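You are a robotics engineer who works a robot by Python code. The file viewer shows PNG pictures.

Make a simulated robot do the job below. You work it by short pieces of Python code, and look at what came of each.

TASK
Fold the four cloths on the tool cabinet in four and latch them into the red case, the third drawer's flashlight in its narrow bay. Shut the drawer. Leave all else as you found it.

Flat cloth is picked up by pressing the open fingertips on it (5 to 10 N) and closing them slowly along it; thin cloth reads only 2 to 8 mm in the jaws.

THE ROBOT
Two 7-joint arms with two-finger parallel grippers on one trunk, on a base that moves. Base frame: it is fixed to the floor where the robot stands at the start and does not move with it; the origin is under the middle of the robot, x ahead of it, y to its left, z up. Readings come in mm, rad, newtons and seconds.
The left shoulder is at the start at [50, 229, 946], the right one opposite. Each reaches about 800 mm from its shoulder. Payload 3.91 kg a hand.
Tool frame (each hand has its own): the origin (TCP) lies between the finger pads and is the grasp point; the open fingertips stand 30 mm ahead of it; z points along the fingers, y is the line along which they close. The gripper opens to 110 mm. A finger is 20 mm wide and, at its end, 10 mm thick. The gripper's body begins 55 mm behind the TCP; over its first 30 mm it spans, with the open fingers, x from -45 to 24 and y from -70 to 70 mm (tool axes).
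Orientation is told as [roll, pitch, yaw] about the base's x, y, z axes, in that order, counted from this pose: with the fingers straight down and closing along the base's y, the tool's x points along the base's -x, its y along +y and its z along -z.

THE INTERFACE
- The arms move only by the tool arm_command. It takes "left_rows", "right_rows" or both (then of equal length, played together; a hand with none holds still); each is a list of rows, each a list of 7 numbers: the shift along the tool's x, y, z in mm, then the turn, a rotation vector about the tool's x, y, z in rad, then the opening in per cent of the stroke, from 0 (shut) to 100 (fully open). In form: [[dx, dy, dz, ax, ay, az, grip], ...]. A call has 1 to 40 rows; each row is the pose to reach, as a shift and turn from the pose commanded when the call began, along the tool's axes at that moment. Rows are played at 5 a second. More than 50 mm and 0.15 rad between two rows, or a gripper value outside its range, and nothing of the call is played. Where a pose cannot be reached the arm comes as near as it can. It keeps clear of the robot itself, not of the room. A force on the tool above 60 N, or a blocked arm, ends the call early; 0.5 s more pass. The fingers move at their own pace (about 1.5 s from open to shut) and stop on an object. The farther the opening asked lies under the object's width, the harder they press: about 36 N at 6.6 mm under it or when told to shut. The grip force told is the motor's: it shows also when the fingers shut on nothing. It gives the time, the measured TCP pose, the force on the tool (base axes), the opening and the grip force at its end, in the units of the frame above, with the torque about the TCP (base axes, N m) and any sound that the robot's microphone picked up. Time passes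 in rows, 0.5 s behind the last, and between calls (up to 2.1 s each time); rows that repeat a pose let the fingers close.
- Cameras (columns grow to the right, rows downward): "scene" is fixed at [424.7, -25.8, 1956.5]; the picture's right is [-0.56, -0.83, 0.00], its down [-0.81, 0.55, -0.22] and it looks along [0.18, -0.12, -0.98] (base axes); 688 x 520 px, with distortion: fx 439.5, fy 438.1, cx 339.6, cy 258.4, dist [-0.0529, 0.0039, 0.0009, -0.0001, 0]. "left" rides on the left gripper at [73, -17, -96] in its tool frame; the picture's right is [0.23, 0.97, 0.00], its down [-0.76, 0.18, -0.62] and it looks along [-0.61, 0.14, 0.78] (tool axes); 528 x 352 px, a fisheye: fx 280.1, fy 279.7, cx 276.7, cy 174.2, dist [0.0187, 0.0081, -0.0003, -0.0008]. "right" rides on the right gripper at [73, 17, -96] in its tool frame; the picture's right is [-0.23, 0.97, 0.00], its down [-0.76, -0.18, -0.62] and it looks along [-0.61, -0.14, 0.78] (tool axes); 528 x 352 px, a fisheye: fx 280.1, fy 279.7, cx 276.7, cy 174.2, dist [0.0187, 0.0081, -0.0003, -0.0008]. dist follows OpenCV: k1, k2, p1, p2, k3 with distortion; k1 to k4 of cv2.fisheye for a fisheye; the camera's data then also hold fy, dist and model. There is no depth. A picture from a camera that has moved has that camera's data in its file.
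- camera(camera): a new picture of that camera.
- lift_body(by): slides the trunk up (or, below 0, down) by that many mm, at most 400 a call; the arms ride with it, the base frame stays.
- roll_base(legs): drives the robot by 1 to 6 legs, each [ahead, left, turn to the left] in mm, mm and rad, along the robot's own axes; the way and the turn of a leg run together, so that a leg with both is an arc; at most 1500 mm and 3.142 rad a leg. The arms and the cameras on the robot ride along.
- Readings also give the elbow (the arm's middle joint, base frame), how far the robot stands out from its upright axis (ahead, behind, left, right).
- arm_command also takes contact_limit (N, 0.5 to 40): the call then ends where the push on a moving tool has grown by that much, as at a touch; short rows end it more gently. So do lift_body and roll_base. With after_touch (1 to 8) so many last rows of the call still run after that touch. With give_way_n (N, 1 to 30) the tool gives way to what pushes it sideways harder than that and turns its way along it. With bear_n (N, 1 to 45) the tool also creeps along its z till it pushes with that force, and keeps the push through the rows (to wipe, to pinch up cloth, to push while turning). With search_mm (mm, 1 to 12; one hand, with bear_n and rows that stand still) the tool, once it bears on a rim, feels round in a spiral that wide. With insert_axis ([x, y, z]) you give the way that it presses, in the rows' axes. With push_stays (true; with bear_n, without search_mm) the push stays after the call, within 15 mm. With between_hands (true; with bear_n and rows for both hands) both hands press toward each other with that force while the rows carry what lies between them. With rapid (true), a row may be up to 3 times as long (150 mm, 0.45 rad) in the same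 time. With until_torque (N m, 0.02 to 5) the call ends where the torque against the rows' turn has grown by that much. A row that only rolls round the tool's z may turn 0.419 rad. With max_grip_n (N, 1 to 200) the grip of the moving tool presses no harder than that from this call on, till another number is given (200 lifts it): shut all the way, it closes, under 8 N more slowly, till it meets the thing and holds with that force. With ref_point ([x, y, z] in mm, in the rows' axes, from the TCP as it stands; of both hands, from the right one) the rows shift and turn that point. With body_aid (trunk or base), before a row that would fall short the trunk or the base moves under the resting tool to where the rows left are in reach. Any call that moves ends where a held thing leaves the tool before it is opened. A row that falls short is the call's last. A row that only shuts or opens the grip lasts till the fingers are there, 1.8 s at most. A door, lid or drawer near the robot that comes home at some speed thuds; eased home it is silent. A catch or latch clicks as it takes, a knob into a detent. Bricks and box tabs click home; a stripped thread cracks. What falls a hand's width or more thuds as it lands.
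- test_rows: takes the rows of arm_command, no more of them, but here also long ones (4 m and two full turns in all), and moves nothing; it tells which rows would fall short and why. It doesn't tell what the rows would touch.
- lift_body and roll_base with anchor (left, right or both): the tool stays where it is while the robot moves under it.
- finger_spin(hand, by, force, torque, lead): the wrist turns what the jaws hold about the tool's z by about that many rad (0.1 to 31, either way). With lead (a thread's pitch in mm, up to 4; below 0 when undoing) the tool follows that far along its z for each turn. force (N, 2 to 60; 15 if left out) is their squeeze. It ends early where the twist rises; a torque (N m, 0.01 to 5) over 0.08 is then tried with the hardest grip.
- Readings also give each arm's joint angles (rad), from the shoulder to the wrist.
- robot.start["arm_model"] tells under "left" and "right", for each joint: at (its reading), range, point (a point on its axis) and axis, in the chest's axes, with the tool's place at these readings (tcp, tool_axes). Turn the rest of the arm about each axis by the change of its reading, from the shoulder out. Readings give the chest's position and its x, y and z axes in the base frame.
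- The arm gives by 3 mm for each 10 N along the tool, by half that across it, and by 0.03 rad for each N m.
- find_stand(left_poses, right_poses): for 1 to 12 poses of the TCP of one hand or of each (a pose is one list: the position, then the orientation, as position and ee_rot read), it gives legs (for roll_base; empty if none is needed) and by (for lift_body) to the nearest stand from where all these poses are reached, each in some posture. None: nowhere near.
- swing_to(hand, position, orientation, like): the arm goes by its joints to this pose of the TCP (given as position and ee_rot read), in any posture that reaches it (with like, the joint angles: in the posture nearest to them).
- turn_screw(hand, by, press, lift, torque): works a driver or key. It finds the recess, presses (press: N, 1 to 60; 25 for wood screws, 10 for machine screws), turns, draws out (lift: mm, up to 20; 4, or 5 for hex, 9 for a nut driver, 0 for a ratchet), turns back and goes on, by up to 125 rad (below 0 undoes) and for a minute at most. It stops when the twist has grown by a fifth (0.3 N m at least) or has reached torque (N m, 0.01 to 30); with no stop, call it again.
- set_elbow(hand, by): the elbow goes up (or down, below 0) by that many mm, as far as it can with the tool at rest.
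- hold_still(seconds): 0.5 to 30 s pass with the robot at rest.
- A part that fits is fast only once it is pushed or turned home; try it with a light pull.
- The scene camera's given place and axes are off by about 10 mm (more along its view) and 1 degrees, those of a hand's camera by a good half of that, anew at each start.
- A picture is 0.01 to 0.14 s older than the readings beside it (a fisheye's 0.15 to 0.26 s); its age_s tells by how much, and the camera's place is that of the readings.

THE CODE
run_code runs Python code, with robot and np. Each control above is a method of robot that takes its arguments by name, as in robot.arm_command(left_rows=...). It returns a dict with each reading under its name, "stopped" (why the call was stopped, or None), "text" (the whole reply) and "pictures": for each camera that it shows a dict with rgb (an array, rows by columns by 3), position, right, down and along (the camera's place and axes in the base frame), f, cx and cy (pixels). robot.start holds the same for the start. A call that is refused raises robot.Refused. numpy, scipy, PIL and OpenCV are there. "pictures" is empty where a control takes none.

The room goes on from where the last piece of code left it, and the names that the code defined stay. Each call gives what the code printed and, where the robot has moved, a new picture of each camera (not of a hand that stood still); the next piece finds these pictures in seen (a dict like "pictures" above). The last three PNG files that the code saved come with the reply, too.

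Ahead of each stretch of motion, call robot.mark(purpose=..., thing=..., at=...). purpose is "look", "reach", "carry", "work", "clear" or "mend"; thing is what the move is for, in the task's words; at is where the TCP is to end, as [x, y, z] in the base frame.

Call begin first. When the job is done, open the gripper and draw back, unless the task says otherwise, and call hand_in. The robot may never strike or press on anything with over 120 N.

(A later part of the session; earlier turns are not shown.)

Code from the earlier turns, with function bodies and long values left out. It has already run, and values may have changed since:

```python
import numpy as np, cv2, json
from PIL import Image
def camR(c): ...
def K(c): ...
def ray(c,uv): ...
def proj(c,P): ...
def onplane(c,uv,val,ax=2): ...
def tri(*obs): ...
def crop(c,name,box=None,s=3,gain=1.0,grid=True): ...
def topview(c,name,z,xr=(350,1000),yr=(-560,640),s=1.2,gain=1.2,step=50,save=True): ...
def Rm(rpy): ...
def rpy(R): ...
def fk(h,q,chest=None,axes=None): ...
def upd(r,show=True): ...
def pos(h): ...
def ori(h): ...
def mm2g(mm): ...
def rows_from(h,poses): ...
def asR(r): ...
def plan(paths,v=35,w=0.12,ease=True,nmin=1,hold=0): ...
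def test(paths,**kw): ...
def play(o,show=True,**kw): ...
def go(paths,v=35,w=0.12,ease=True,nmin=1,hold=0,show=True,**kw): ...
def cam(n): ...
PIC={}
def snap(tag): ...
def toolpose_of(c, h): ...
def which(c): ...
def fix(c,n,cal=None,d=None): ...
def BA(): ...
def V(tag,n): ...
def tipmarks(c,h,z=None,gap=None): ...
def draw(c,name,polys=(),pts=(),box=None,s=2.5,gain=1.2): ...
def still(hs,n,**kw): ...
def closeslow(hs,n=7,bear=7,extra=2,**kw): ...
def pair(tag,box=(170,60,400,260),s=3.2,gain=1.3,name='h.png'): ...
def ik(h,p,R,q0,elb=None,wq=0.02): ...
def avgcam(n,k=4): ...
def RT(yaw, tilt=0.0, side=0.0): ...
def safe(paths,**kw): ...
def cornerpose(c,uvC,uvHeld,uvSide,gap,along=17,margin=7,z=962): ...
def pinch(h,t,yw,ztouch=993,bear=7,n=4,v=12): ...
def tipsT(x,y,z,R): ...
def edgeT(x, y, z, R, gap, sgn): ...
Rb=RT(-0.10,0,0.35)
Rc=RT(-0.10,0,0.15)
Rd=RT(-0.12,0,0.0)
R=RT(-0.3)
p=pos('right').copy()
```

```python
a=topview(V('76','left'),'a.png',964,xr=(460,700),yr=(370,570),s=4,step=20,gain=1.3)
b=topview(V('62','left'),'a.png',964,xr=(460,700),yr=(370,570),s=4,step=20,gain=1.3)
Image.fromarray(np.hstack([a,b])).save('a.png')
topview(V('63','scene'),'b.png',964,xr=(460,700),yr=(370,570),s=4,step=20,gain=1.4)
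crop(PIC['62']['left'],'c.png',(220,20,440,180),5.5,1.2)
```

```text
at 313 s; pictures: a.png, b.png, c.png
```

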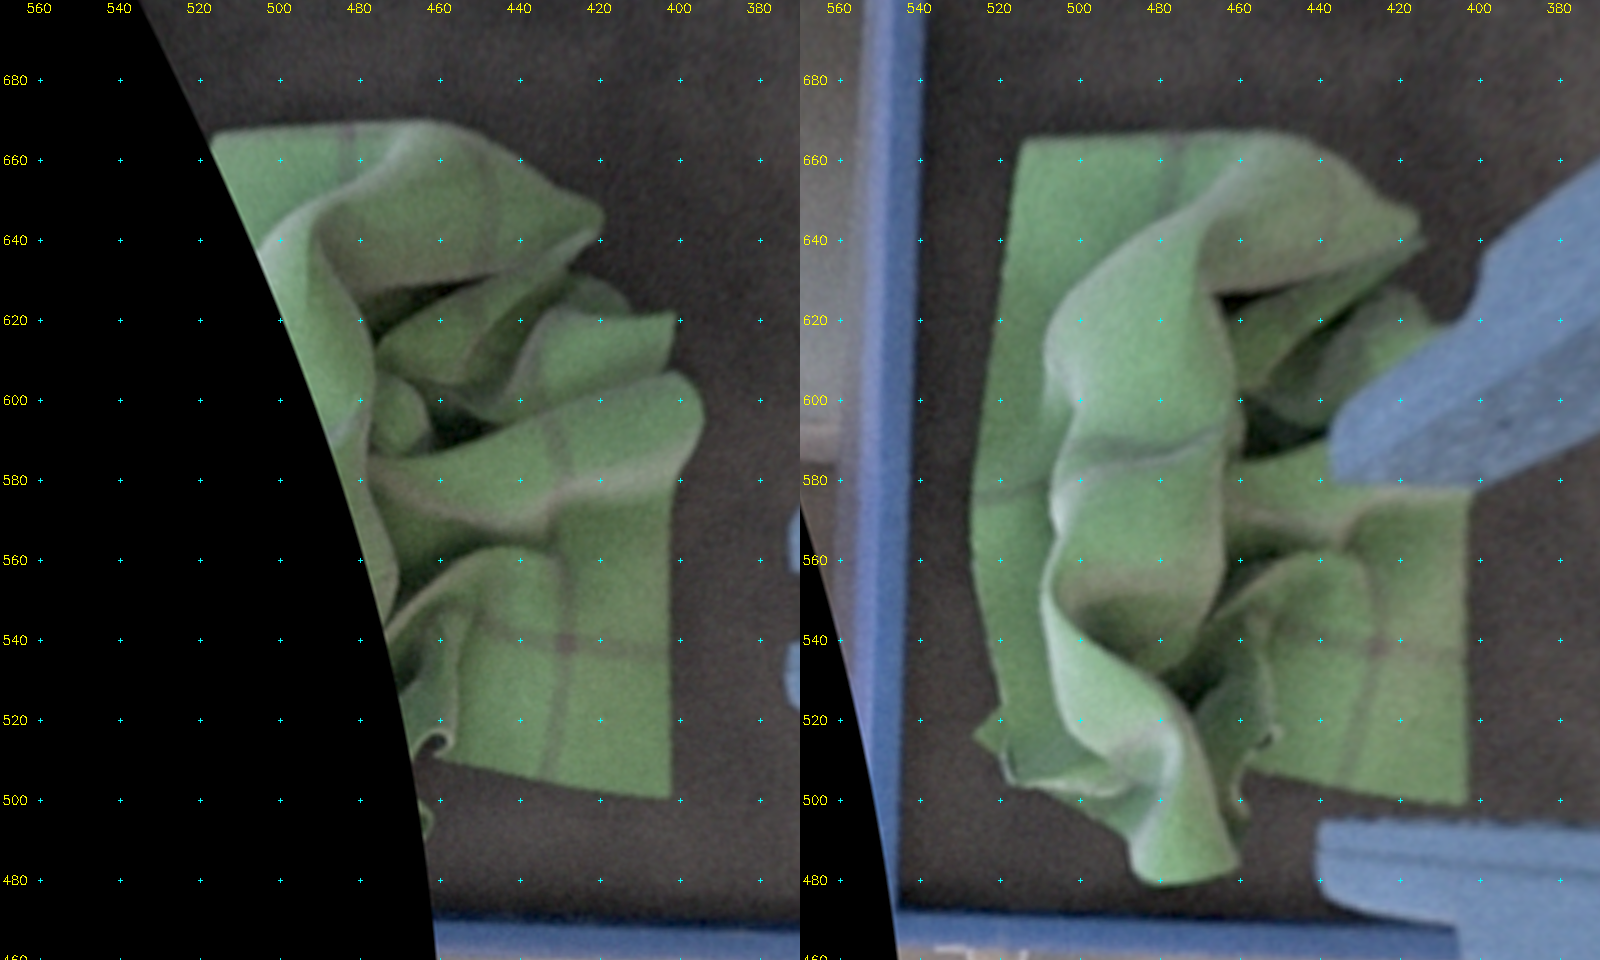

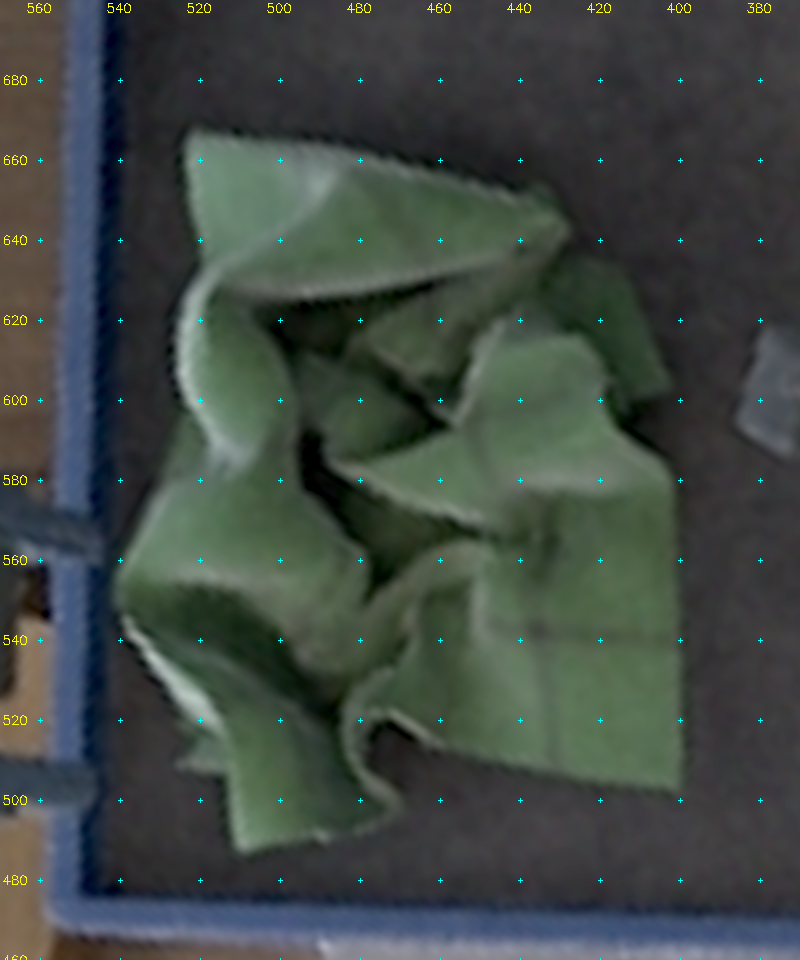

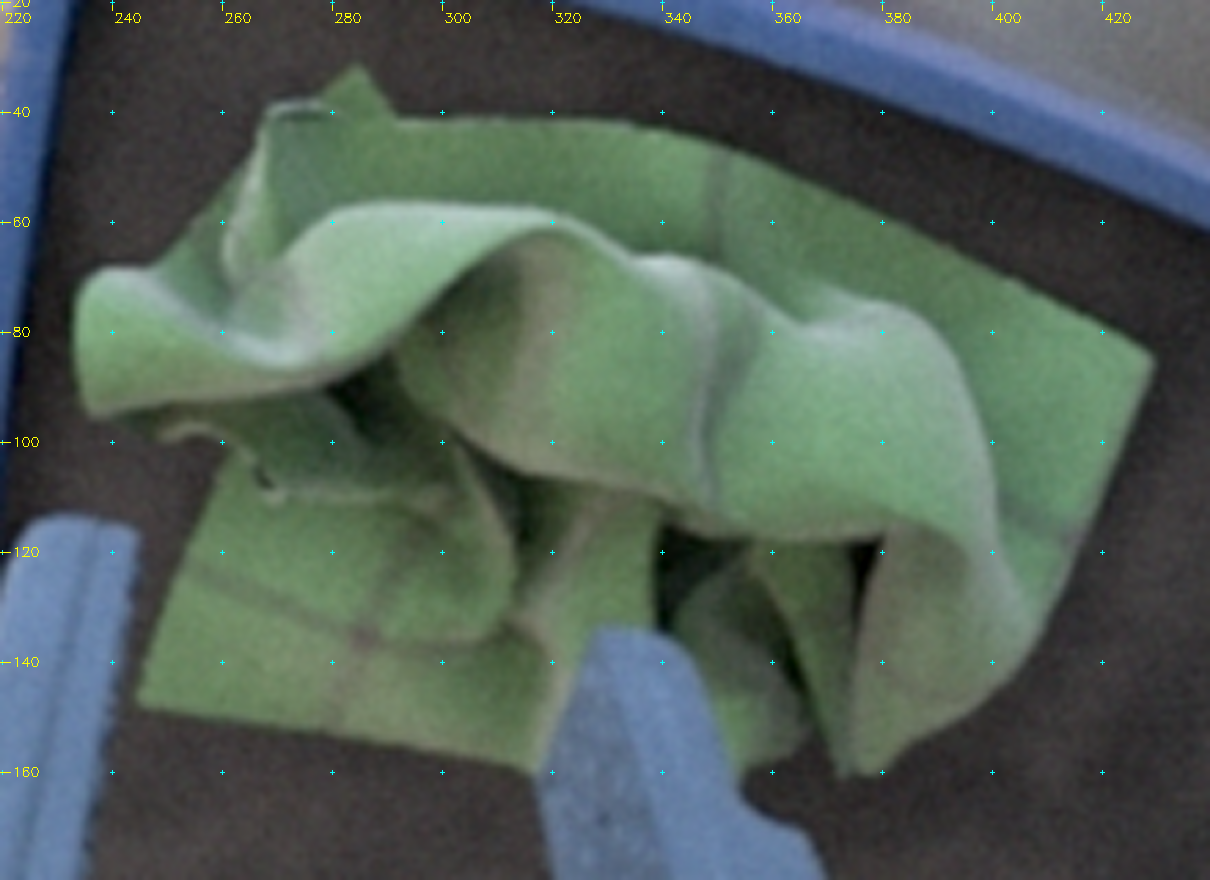

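```python
robot.mark(purpose='reach',thing='green cloth',at=[512,413,990])
R=RT(-1.6)
r=safe({'left':[([516,412,1025],R,0),([512,413,1000],R,0),([512,413,989.5],R,0)],
        'right':[([585,-150,1125],RT(-0.8),mm2g(36)),([575,-100,1115],RT(-1.15),mm2g(40)),([568,-70,1105],RT(-1.3),mm2g(42))]},v=24)
robot.mark(purpose='work',thing='green cloth',at=[552,205,990])
z=pos('left')[2]
r=go({'left':[([530,340,z],R,0),([552,265,z],R,0),([552,205,z],R,0)]},v=18,bear_n=5)
snap('77')
topview(V('77','scene'),'a.png',965,xr=(440,860),yr=(100,600),s=2.4)
crop(PIC['77']['left'],'b.png',None,2.4,1.2)
crop(PIC['77']['right'],'c.png',None,2.4,1.2)
```

```text
t 315.2 stop=None
 l p[511.7, 413.3, 991.0] r[0.002, 0.0, -1.602] F[-0.9, 0.5, 4.8] gap 0.0 gf 27.5 elb [325.0, 649.2, 1192.9]
 r p[568.2, -70.5, 1104.2] r[0.004, -0.002, -1.306] F[-0.2, 0.2, 1.0] gap 40.6 gf 0.1 elb [387.0, -301.0, 1230.0]
  >> left joints allow a turn about the tool's z of: [2.269, -3.491] | right joints allow a turn about the tool's z of: [3.84, -2.094]
t 318.4 stop=None
 l p[552.4, 205.1, 991.1] r[0.0, 0.0, -1.6] F[-0.7, 1.0, 4.9] gap 0.0 gf 28.0 elb [459.2, 490.9, 1177.1]
 r p[568.2, -70.7, 1104.2] r[0.004, -0.002, -1.306] F[-0.1, 0.1, 1.0] gap 40.6 gf 0.1 elb [386.0, -302.1, 1230.0]
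  >> left joints allow a turn about the tool's z of: [2.618, -3.316]
at 318 s; pictures: scene, right, left, a.png, b.png, c.png
```

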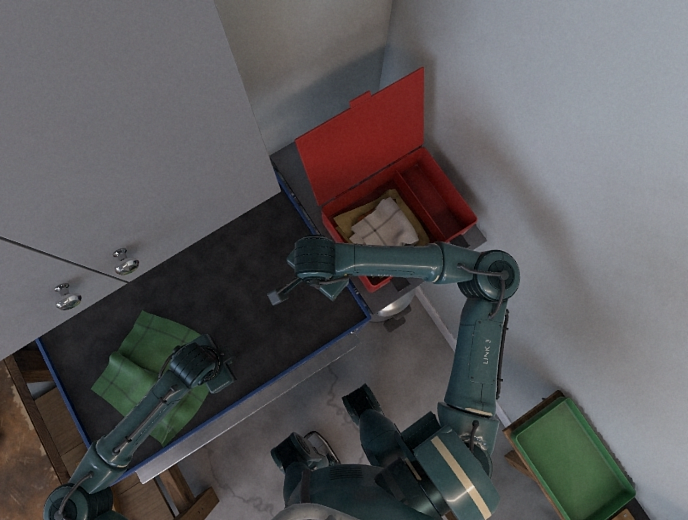

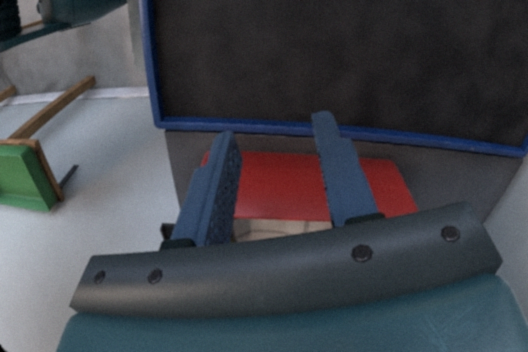

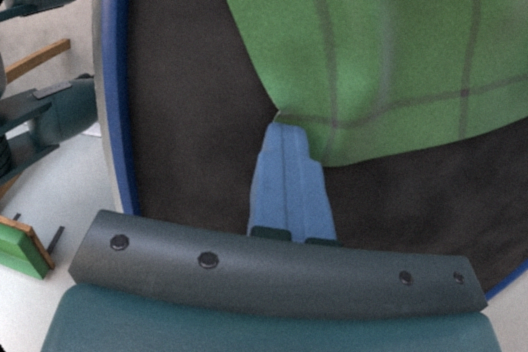

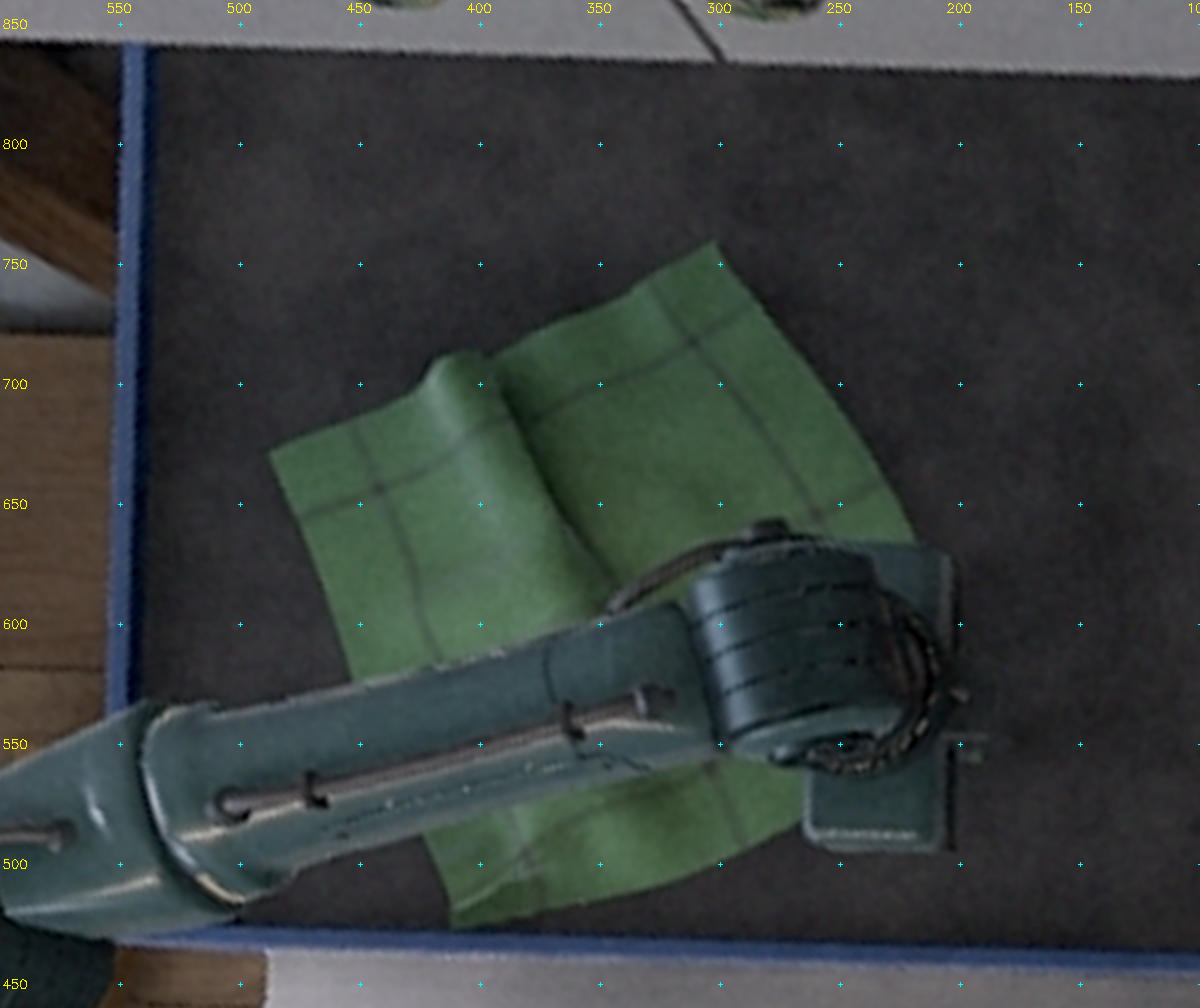

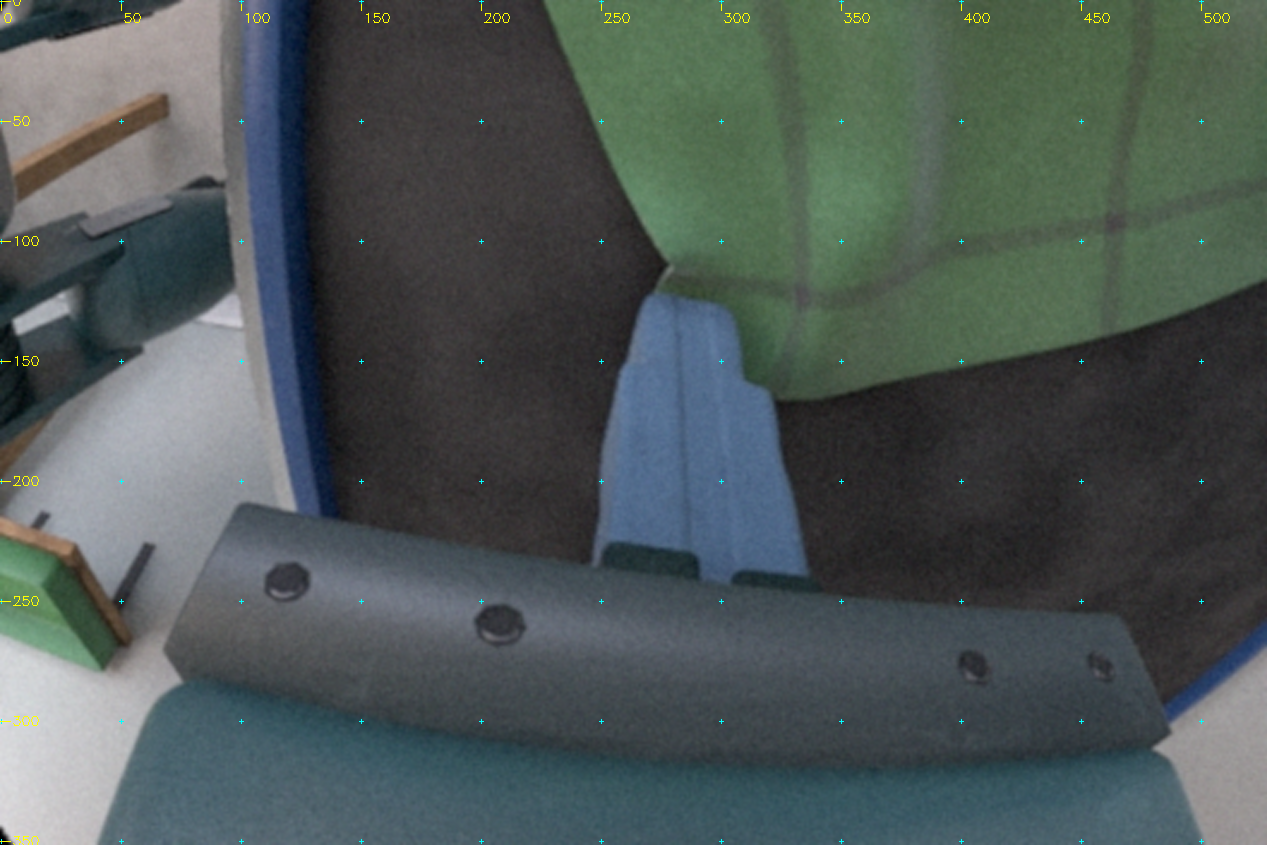

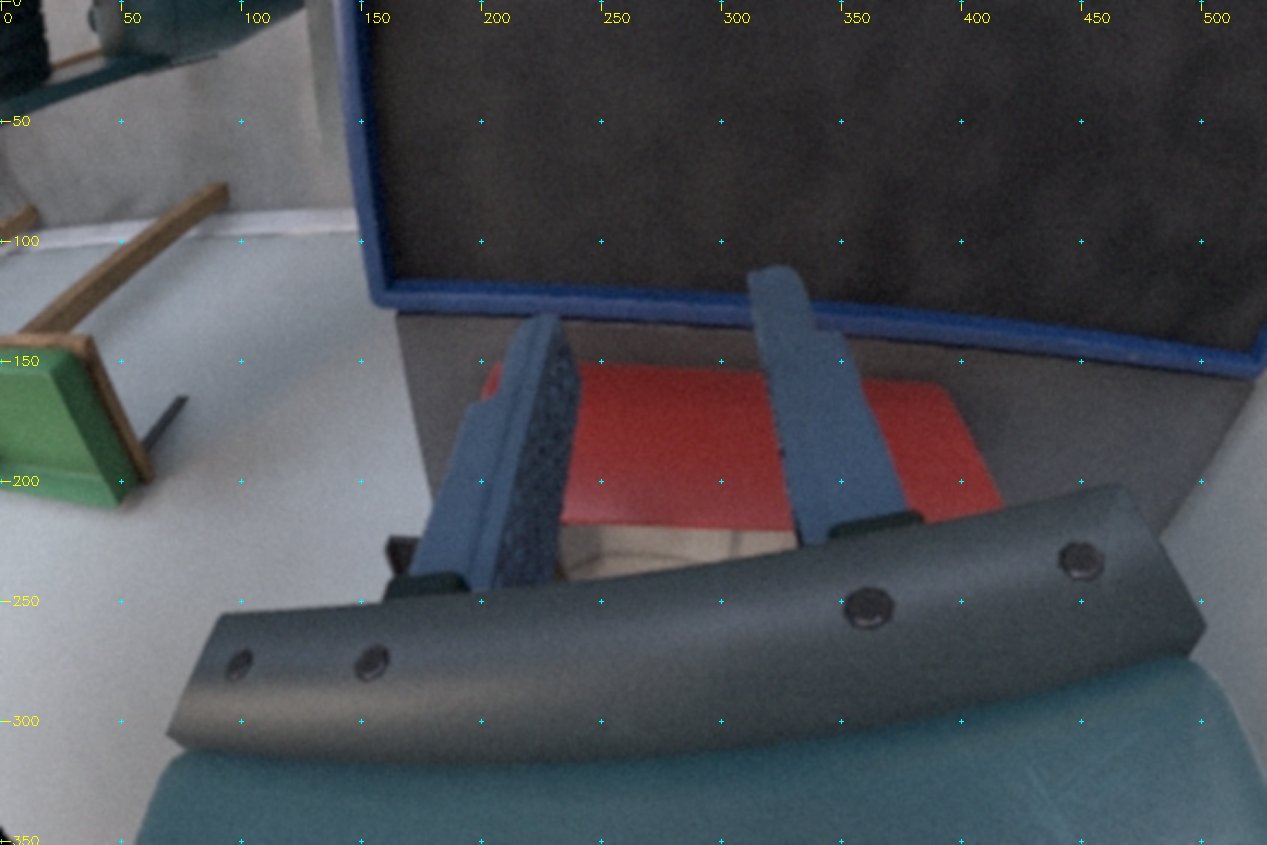

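```python
robot.mark(purpose='reach',thing='green cloth',at=[664,471,990])
R=RT(-1.3)
r=safe({'left':[([555,212,1025],None,0),([610,350,1045],RT(-1.42),0),([655,460,1018],R,0),([664,471,999],R,0),([664,471,989.5],R,0)],
        'right':[([568,-62,1103],None,None),([568,30,1085],RT(-1.4),None),([568,120,1065],RT(-1.45),None),([568,140,1060],RT(-1.45),None),([568,145,1060],RT(-1.45),None)]},v=30)
snap('78a')
robot.mark(purpose='work',thing='green cloth',at=[722,470,990])
z=pos('left')[2]
r=go({'left':[([695,476,z],RT(-1.45),0),([722,470,z],RT(-1.58),0)]},v=12,bear_n=5)
snap('78')
topview(V('78','scene'),'a.png',965,xr=(440,860),yr=(100,600),s=2.4)
crop(PIC['78']['left'],'b.png',None,2.4,1.2)
crop(PIC['78']['right'],'c.png',None,2.4,1.2)
```

```text
t 321.5 stop=None
 l p[663.5, 471.0, 990.8] r[-0.002, 0.002, -1.298] F[-1.4, 0.7, 7.5] gap 0.0 gf 27.9 elb [391.0, 596.9, 1180.0]
 r p[568.0, 145.3, 1060.2] r[-0.003, 0.0, -1.445] F[-0.2, -0.1, 0.8] gap 40.6 gf 0.0 elb [476.0, -138.9, 1223.9]
  >> left joints allow a turn about the tool's z of: [2.094, -3.84] | right joints allow a turn about the tool's z of: [3.316, -2.618]
t 323.2 stop=None
 l p[721.9, 470.1, 991.3] r[-0.009, 0.0, -1.579] F[-1.7, 0.3, 5.0] gap 0.0 gf 28.2 elb [432.3, 544.1, 1181.1]
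 r p[567.6, 145.0, 1060.5] r[-0.003, 0.0, -1.445] F[0.0, 0.0, 1.0] gap 40.6 gf 0.0 elb [476.0, -138.9, 1223.9]
  >> left joints allow a turn about the tool's z of: [1.745, -4.189]
at 323 s; pictures: scene, right, left, a.png, b.png, c.png
```

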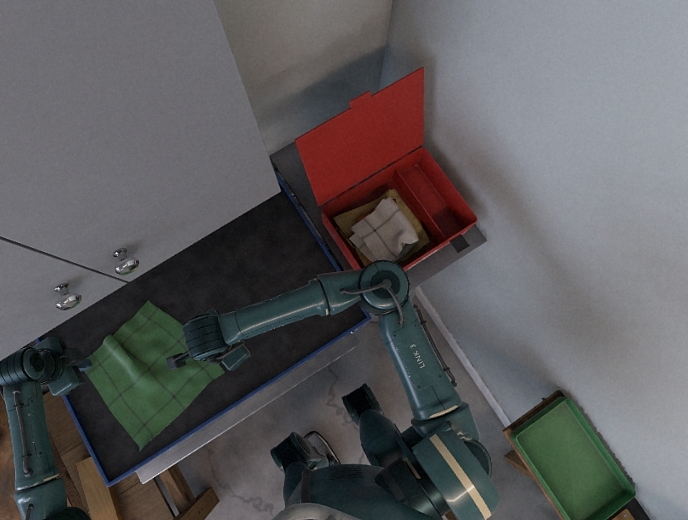

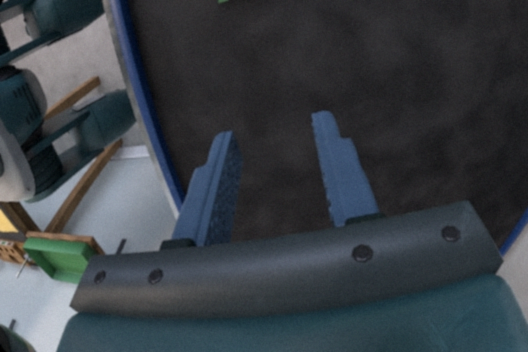

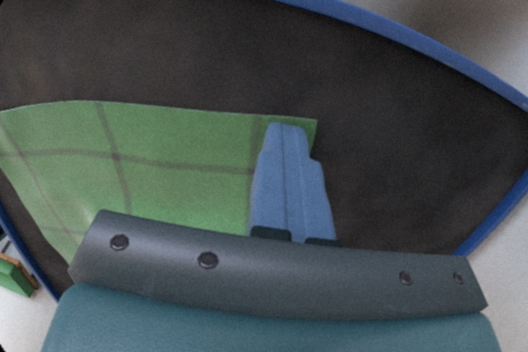

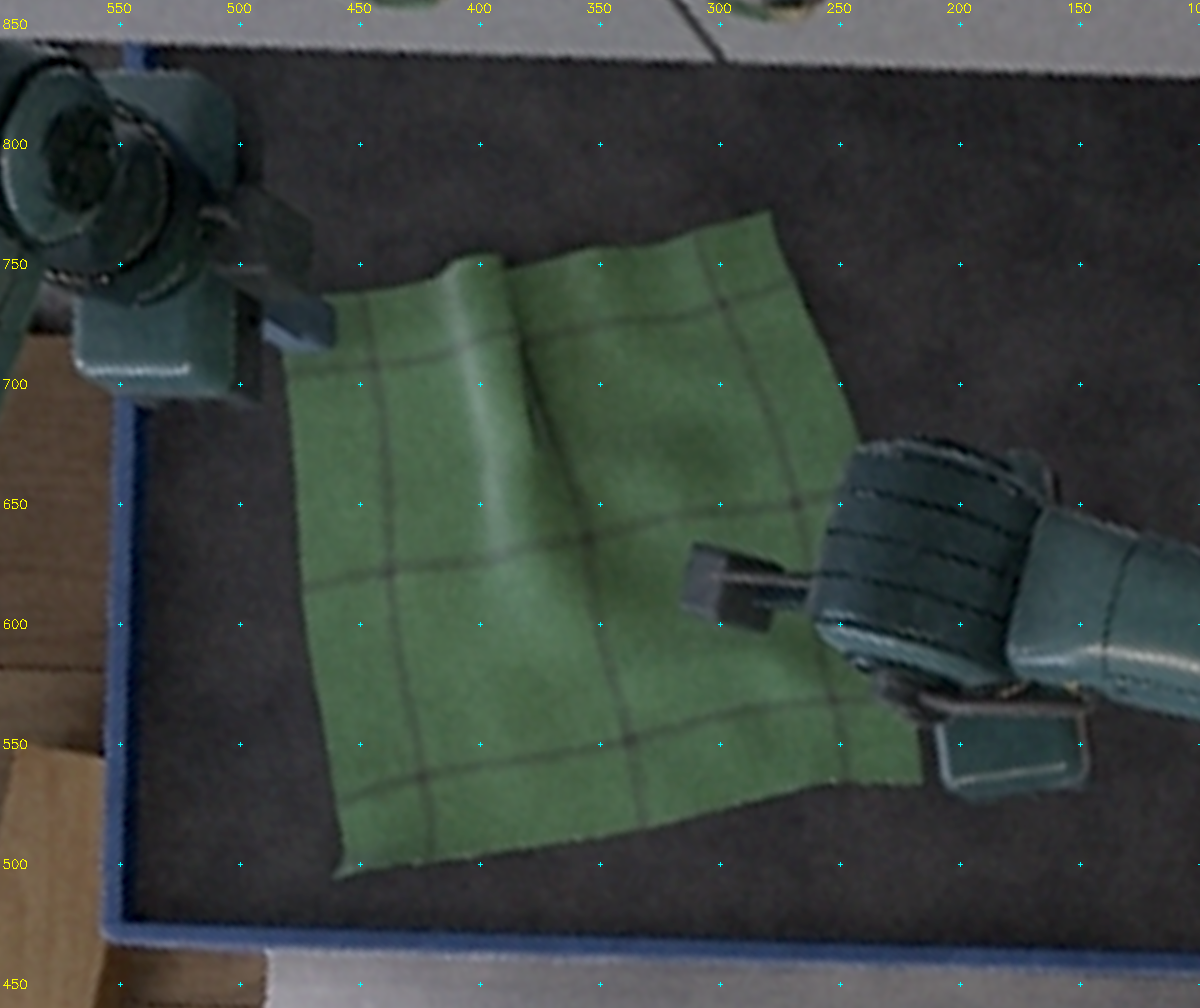

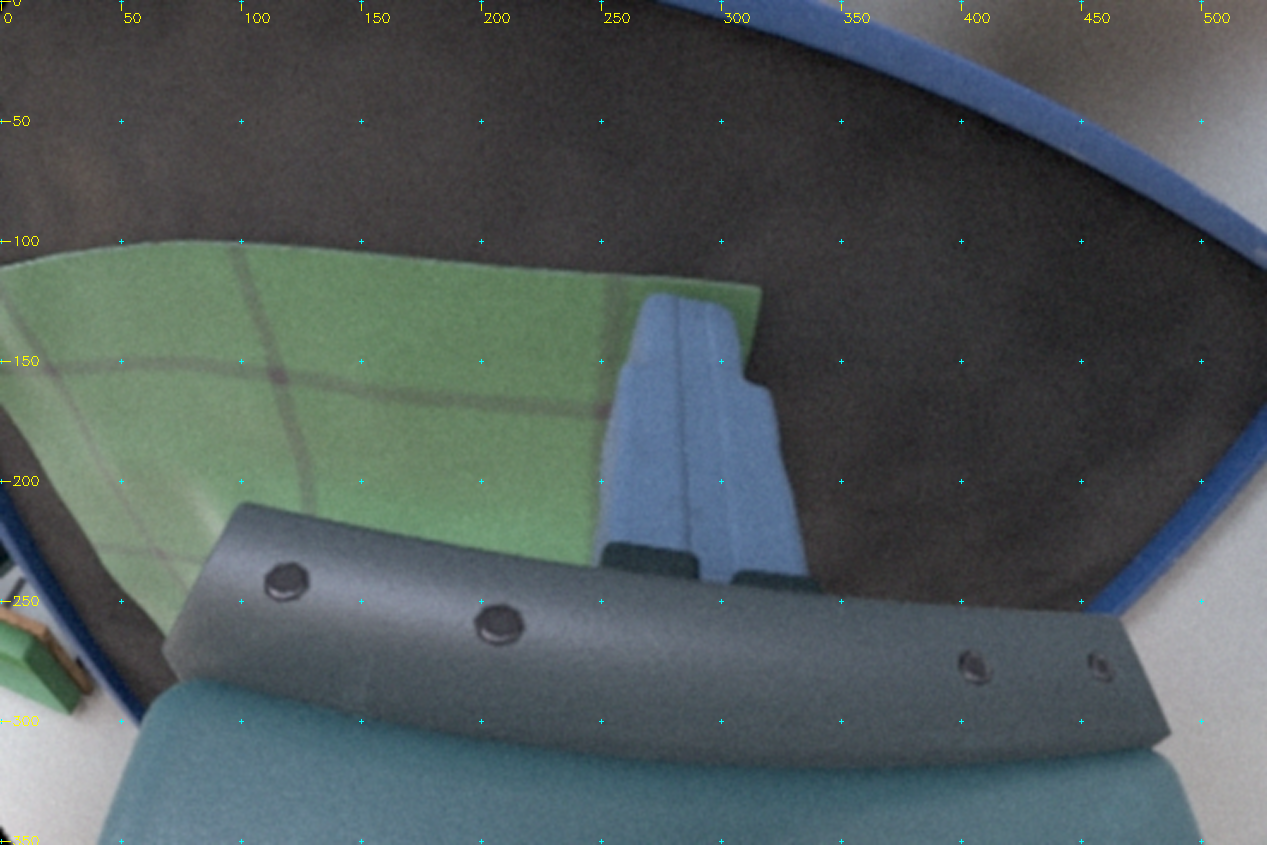

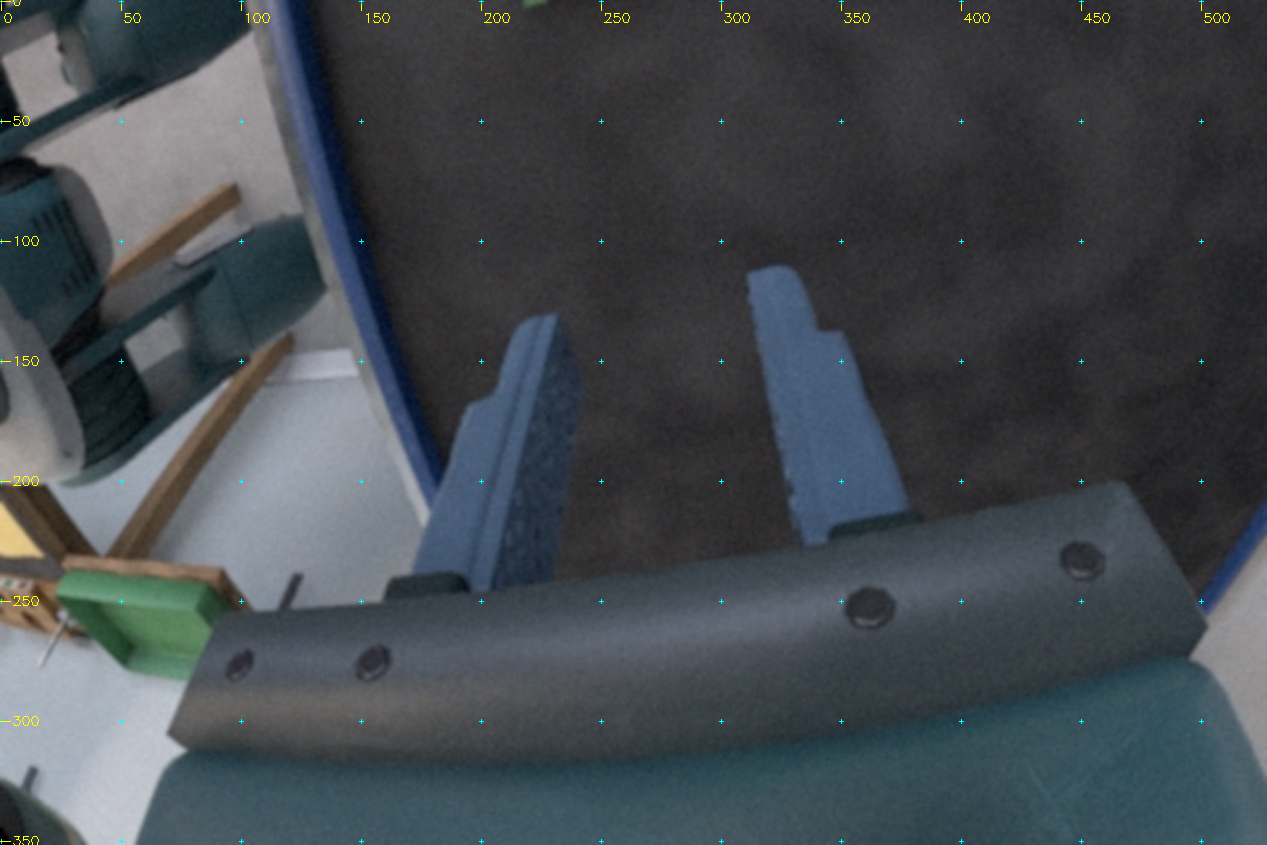

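```python
crop(PIC['78']['scene'],'a.png',(0,280,220,520),4.5,1.3)
st=robot.start['pictures']['scene']
crop(st,'b.png',(0,280,220,520),4.5,1.3)
print(list(PIC.keys())[:10])
```

```text
['0', '1', '2', '3', '4', '5', '6', '7', '8', '9']
at 323 s; pictures: a.png, b.png
```

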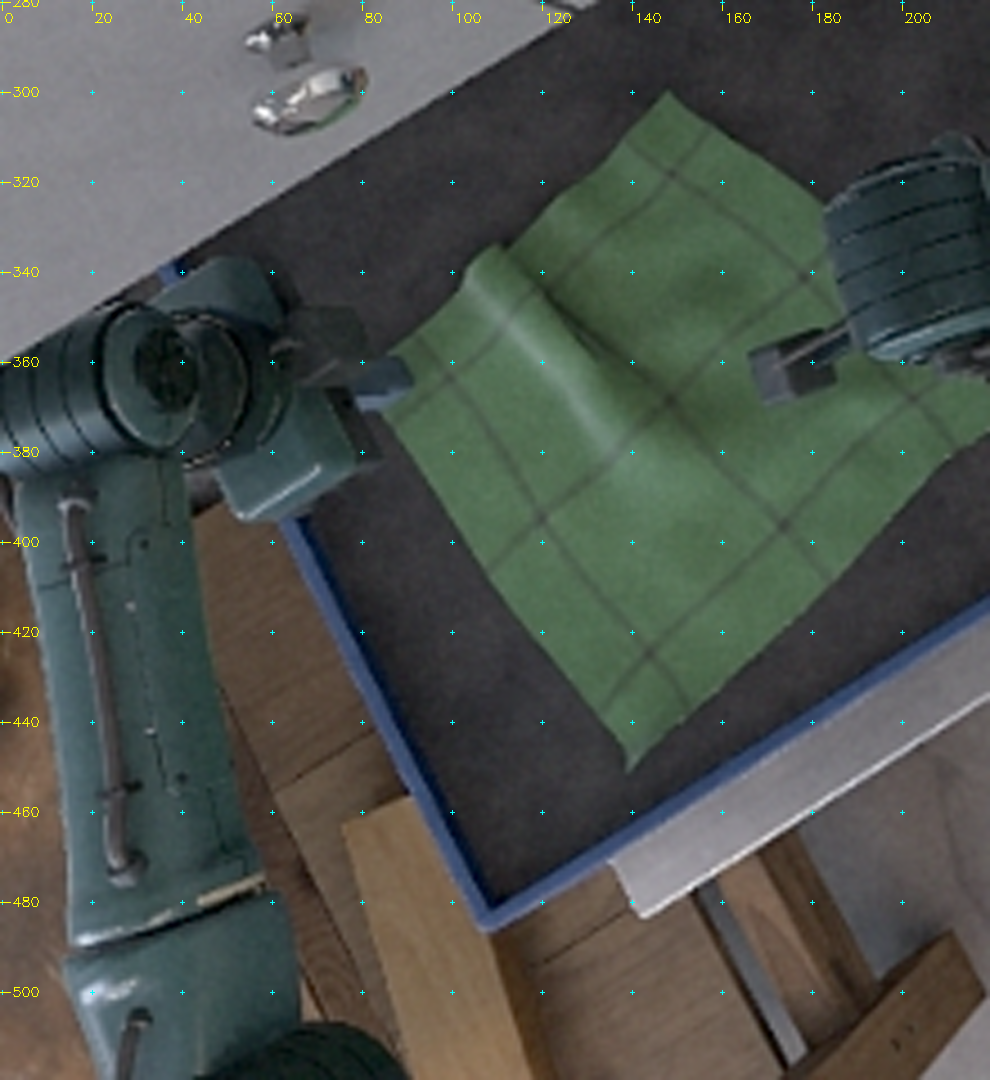

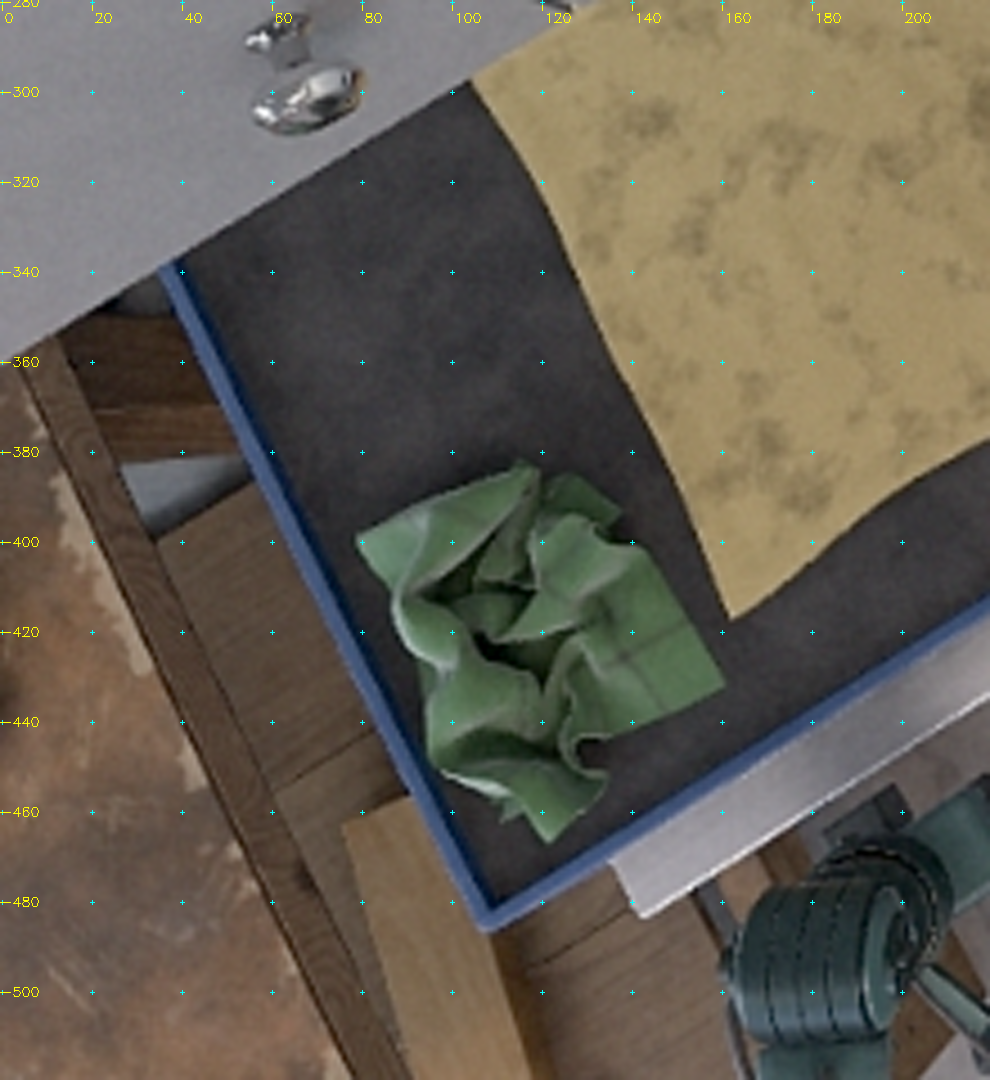

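```python
p=pos('left').copy()
r=go({'left':[(p+[-6,36,0],RT(-1.52),0)]},v=10,bear_n=5,show=False)
robot.mark(purpose='reach',thing='green cloth',at=[527,446,1030])
p=pos('left').copy()
r=safe({'left':[(p+[-3,0,18],None,mm2g(5)),([640,485,1028],RT(-1.48),mm2g(28)),([527,447,1032],RT(-1.44),mm2g(40))],
        'right':[([568,150,1058],None,None),([565,190,1045],RT(-1.47),None),([562,232,1032],RT(-1.48),None)]},v=28)
snap('79')
a=topview(V('79','left'),'a.png',962,xr=(470,630),yr=(380,520),s=5,step=20)
b=topview(V('79','right'),'b.png',962,xr=(470,630),yr=(180,320),s=5,step=20)
Image.fromarray(np.hstack([a,b])).save('b.png')
topview(V('79','scene'),'a.png',962,xr=(440,860),yr=(100,600),s=2.4)
```

```text
t 327.1 stop=None
 l p[526.1, 447.2, 1029.2] r[0.002, 0.005, -1.44] F[-0.6, -0.2, 0.4] gap 38.8 gf 0.2 elb [312.0, 656.2, 1190.1]
 r p[562.6, 232.3, 1032.2] r[0.0, -0.002, -1.483] F[0.1, 0.1, 1.1] gap 40.6 gf 0.1 elb [480.9, -56.9, 1209.0]
  >> left joints allow a turn about the tool's z of: [2.269, -3.491] | right joints allow a turn about the tool's z of: [3.316, -2.618]
at 327 s; pictures: scene, right, left, b.png, a.png
```

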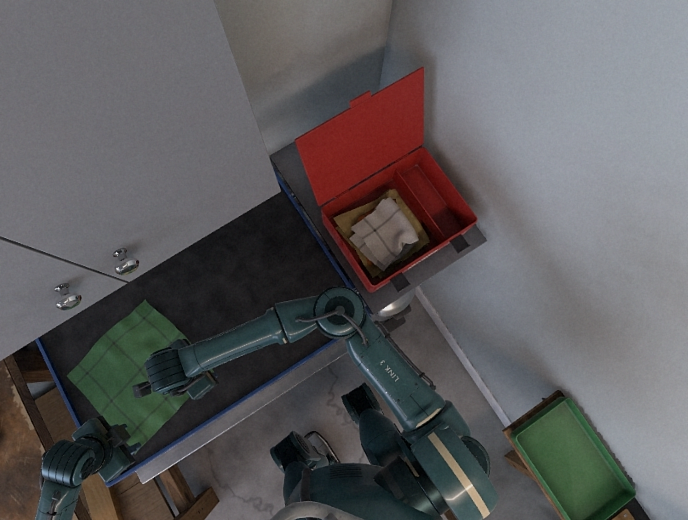

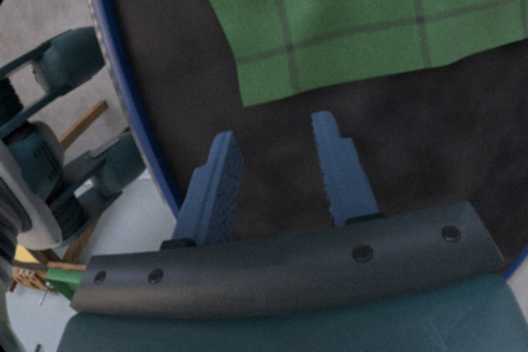

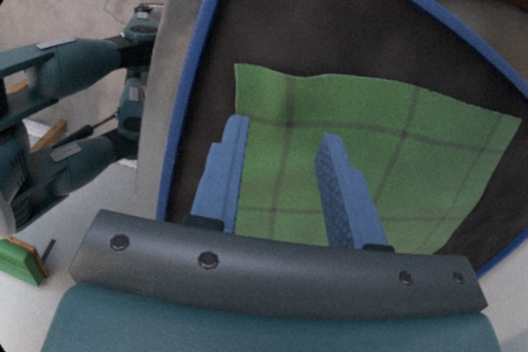

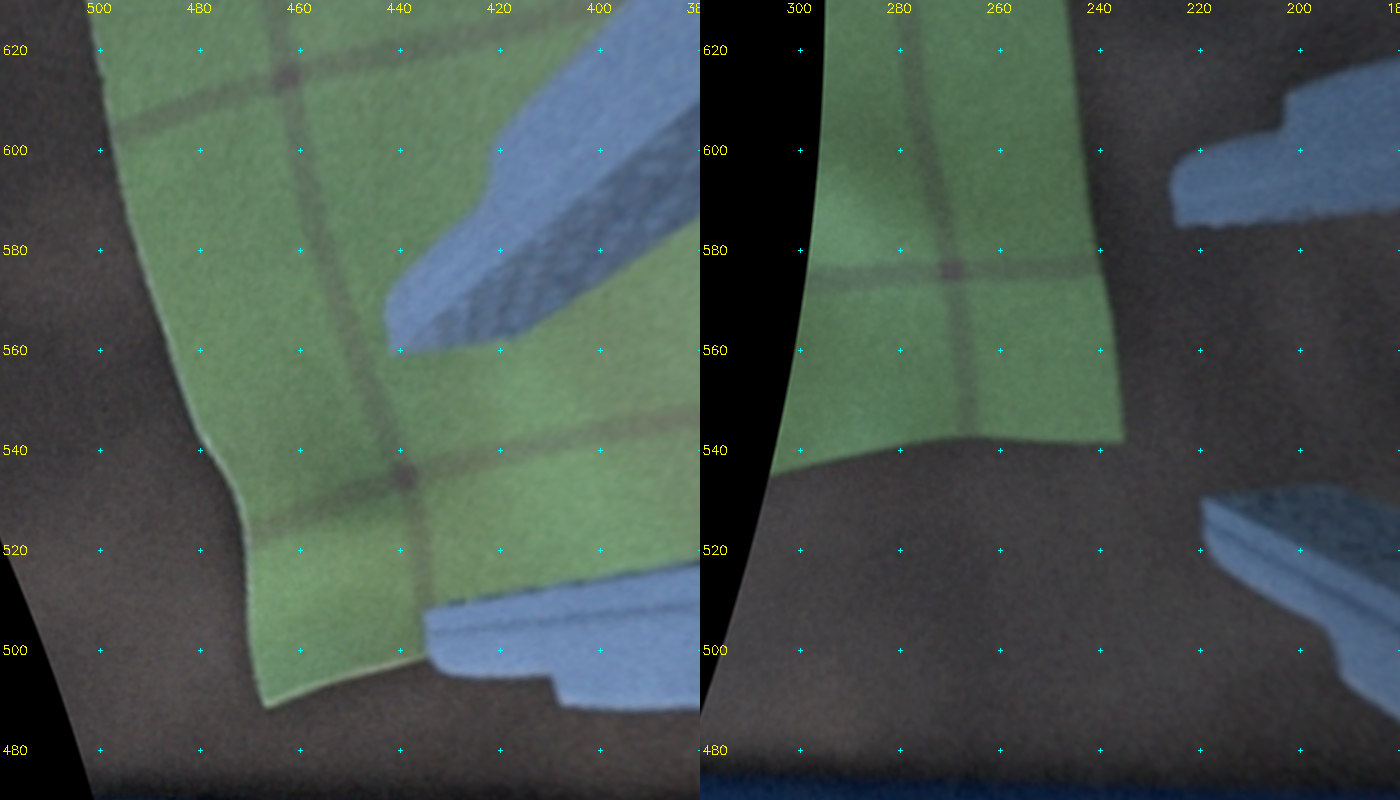

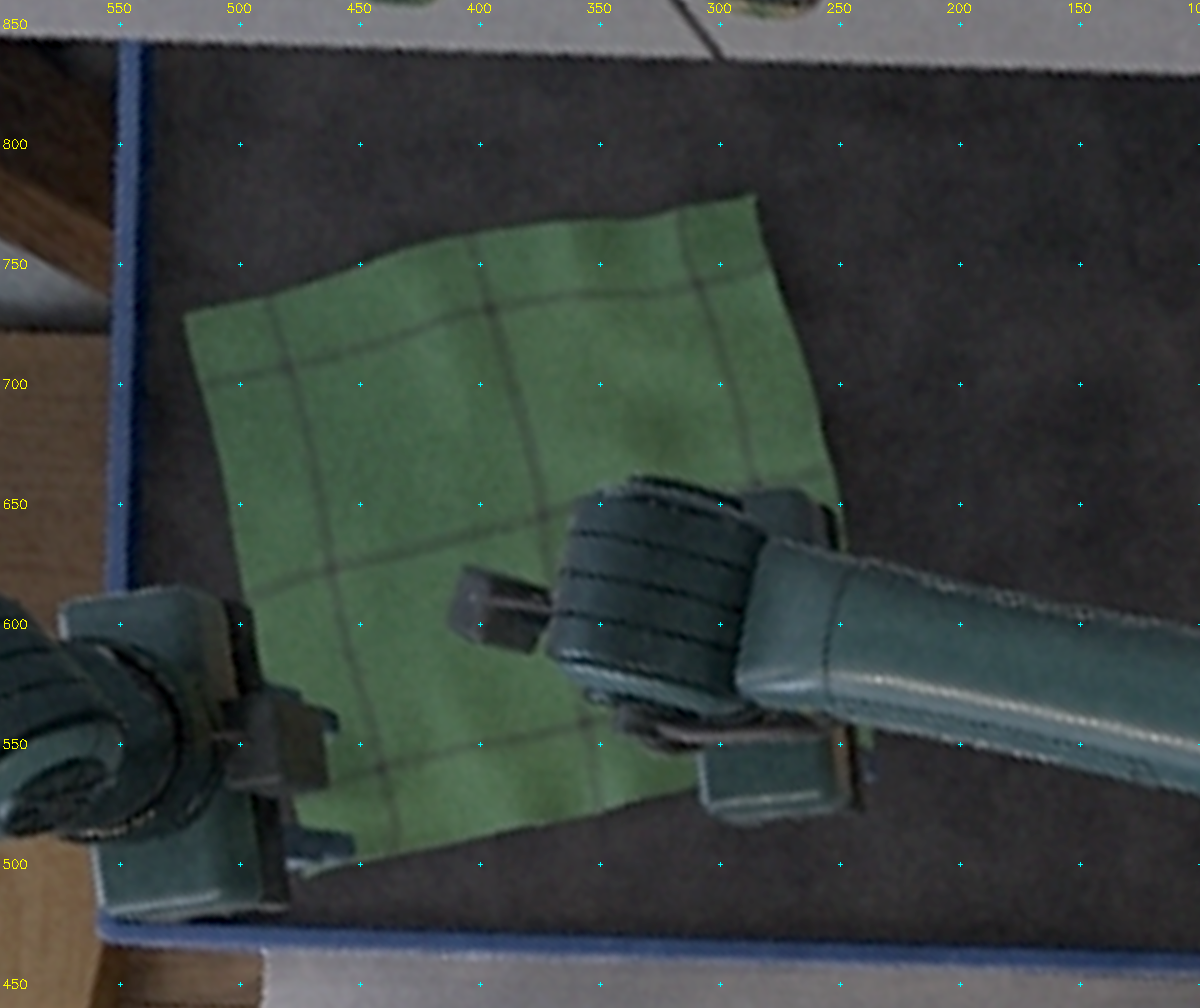

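```python
R=RT(-1.55)
for P in ([660,265,1005],[680,275,1005],[690,285,1005],[660,290,992],[600,265,1060]):
    rows=rows_from('right',[(np.array(P,float),R,0)])
    print(P,robot.test_rows(right_rows=rows)['text'][:230])
robot.mark(purpose='reach',thing='green cloth',at=[522,454,991])
go({'left':[([522,454,1004],RT(-1.37),None),([522,454,990],None,None)],'right':[([569,256,1008],RT(-1.50),None),([569,257,1001],None,None)]},v=14,nmin=3,show=False)
still(['left'],2,bear_n=7)
closeslow(['left'],n=4,bear=7,extra=1)
robot.mark(purpose='reach',thing='green cloth',at=[569,257,990])
snap('80a')
draw(V('80a','right'),'b.png',tipmarks(None,'right',962),[],(120,0,460,230),3)
crop(PIC['80a']['left'],'c.png',(120,0,460,230),3,1.2)
```

```text
[660, 265, 1005] every row is in reach
[680, 275, 1005] right hand would fall short: row 1 (row 1: joint 2 at its end (1 is at the shoulder); short by 13.0 mm and 0.0 rad; no clear posture reaches the last pose from here; it does with the base 100.0 mm ahead and 0.0 to the left; it doe
[690, 285, 1005] right hand would fall short: row 1 (row 1: joint 2 at its end (1 is at the shoulder); short by 29.0 mm and 0.017 rad; no clear posture reaches the last pose from here; it does with the base 100.0 mm ahead and 0.0 to the left; it d
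[660, 290, 992] right hand would fall short: row 1 (row 1: joint 2 at its end (1 is at the shoulder); short by 10.0 mm and 0.0 rad; no clear posture reaches the last pose from here; it does with the base 100.0 mm ahead and 0.0 to the left; it doe
[600, 265, 1060] every row is in reach
t 329.1 stop=None
 l p[522.7, 453.8, 990.9] r[0.004, 0.002, -1.368] F[-0.6, 0.3, 8.4] gap 38.8 gf 0.0 elb [303.0, 659.1, 1178.9]
 r p[568.6, 256.9, 1001.1] r[0.0, 0.0, -1.497] F[-0.1, 0.2, 1.1] gap 40.6 gf 0.1 elb [478.0, -30.0, 1194.0]
  >> left joints allow a turn about the tool's z of: [2.443, -3.491]
t 335.9 stop=None
 l p[523.1, 453.7, 990.9] r[0.003, -0.007, -1.368] F[0.5, -0.9, 6.9] gap 2.4 gf 18.4 elb [302.0, 660.1, 1179.0]
 r p[568.6, 256.8, 1001.1] r[0.0, 0.0, -1.497] F[0.0, 0.2, 0.9] gap 40.6 gf 0.1 elb [478.0, -30.0, 1194.0]
  >> left joints allow a turn about the tool's z of: [2.443, -3.491]
at 336 s; pictures: scene, right, left, b.png, c.png
```

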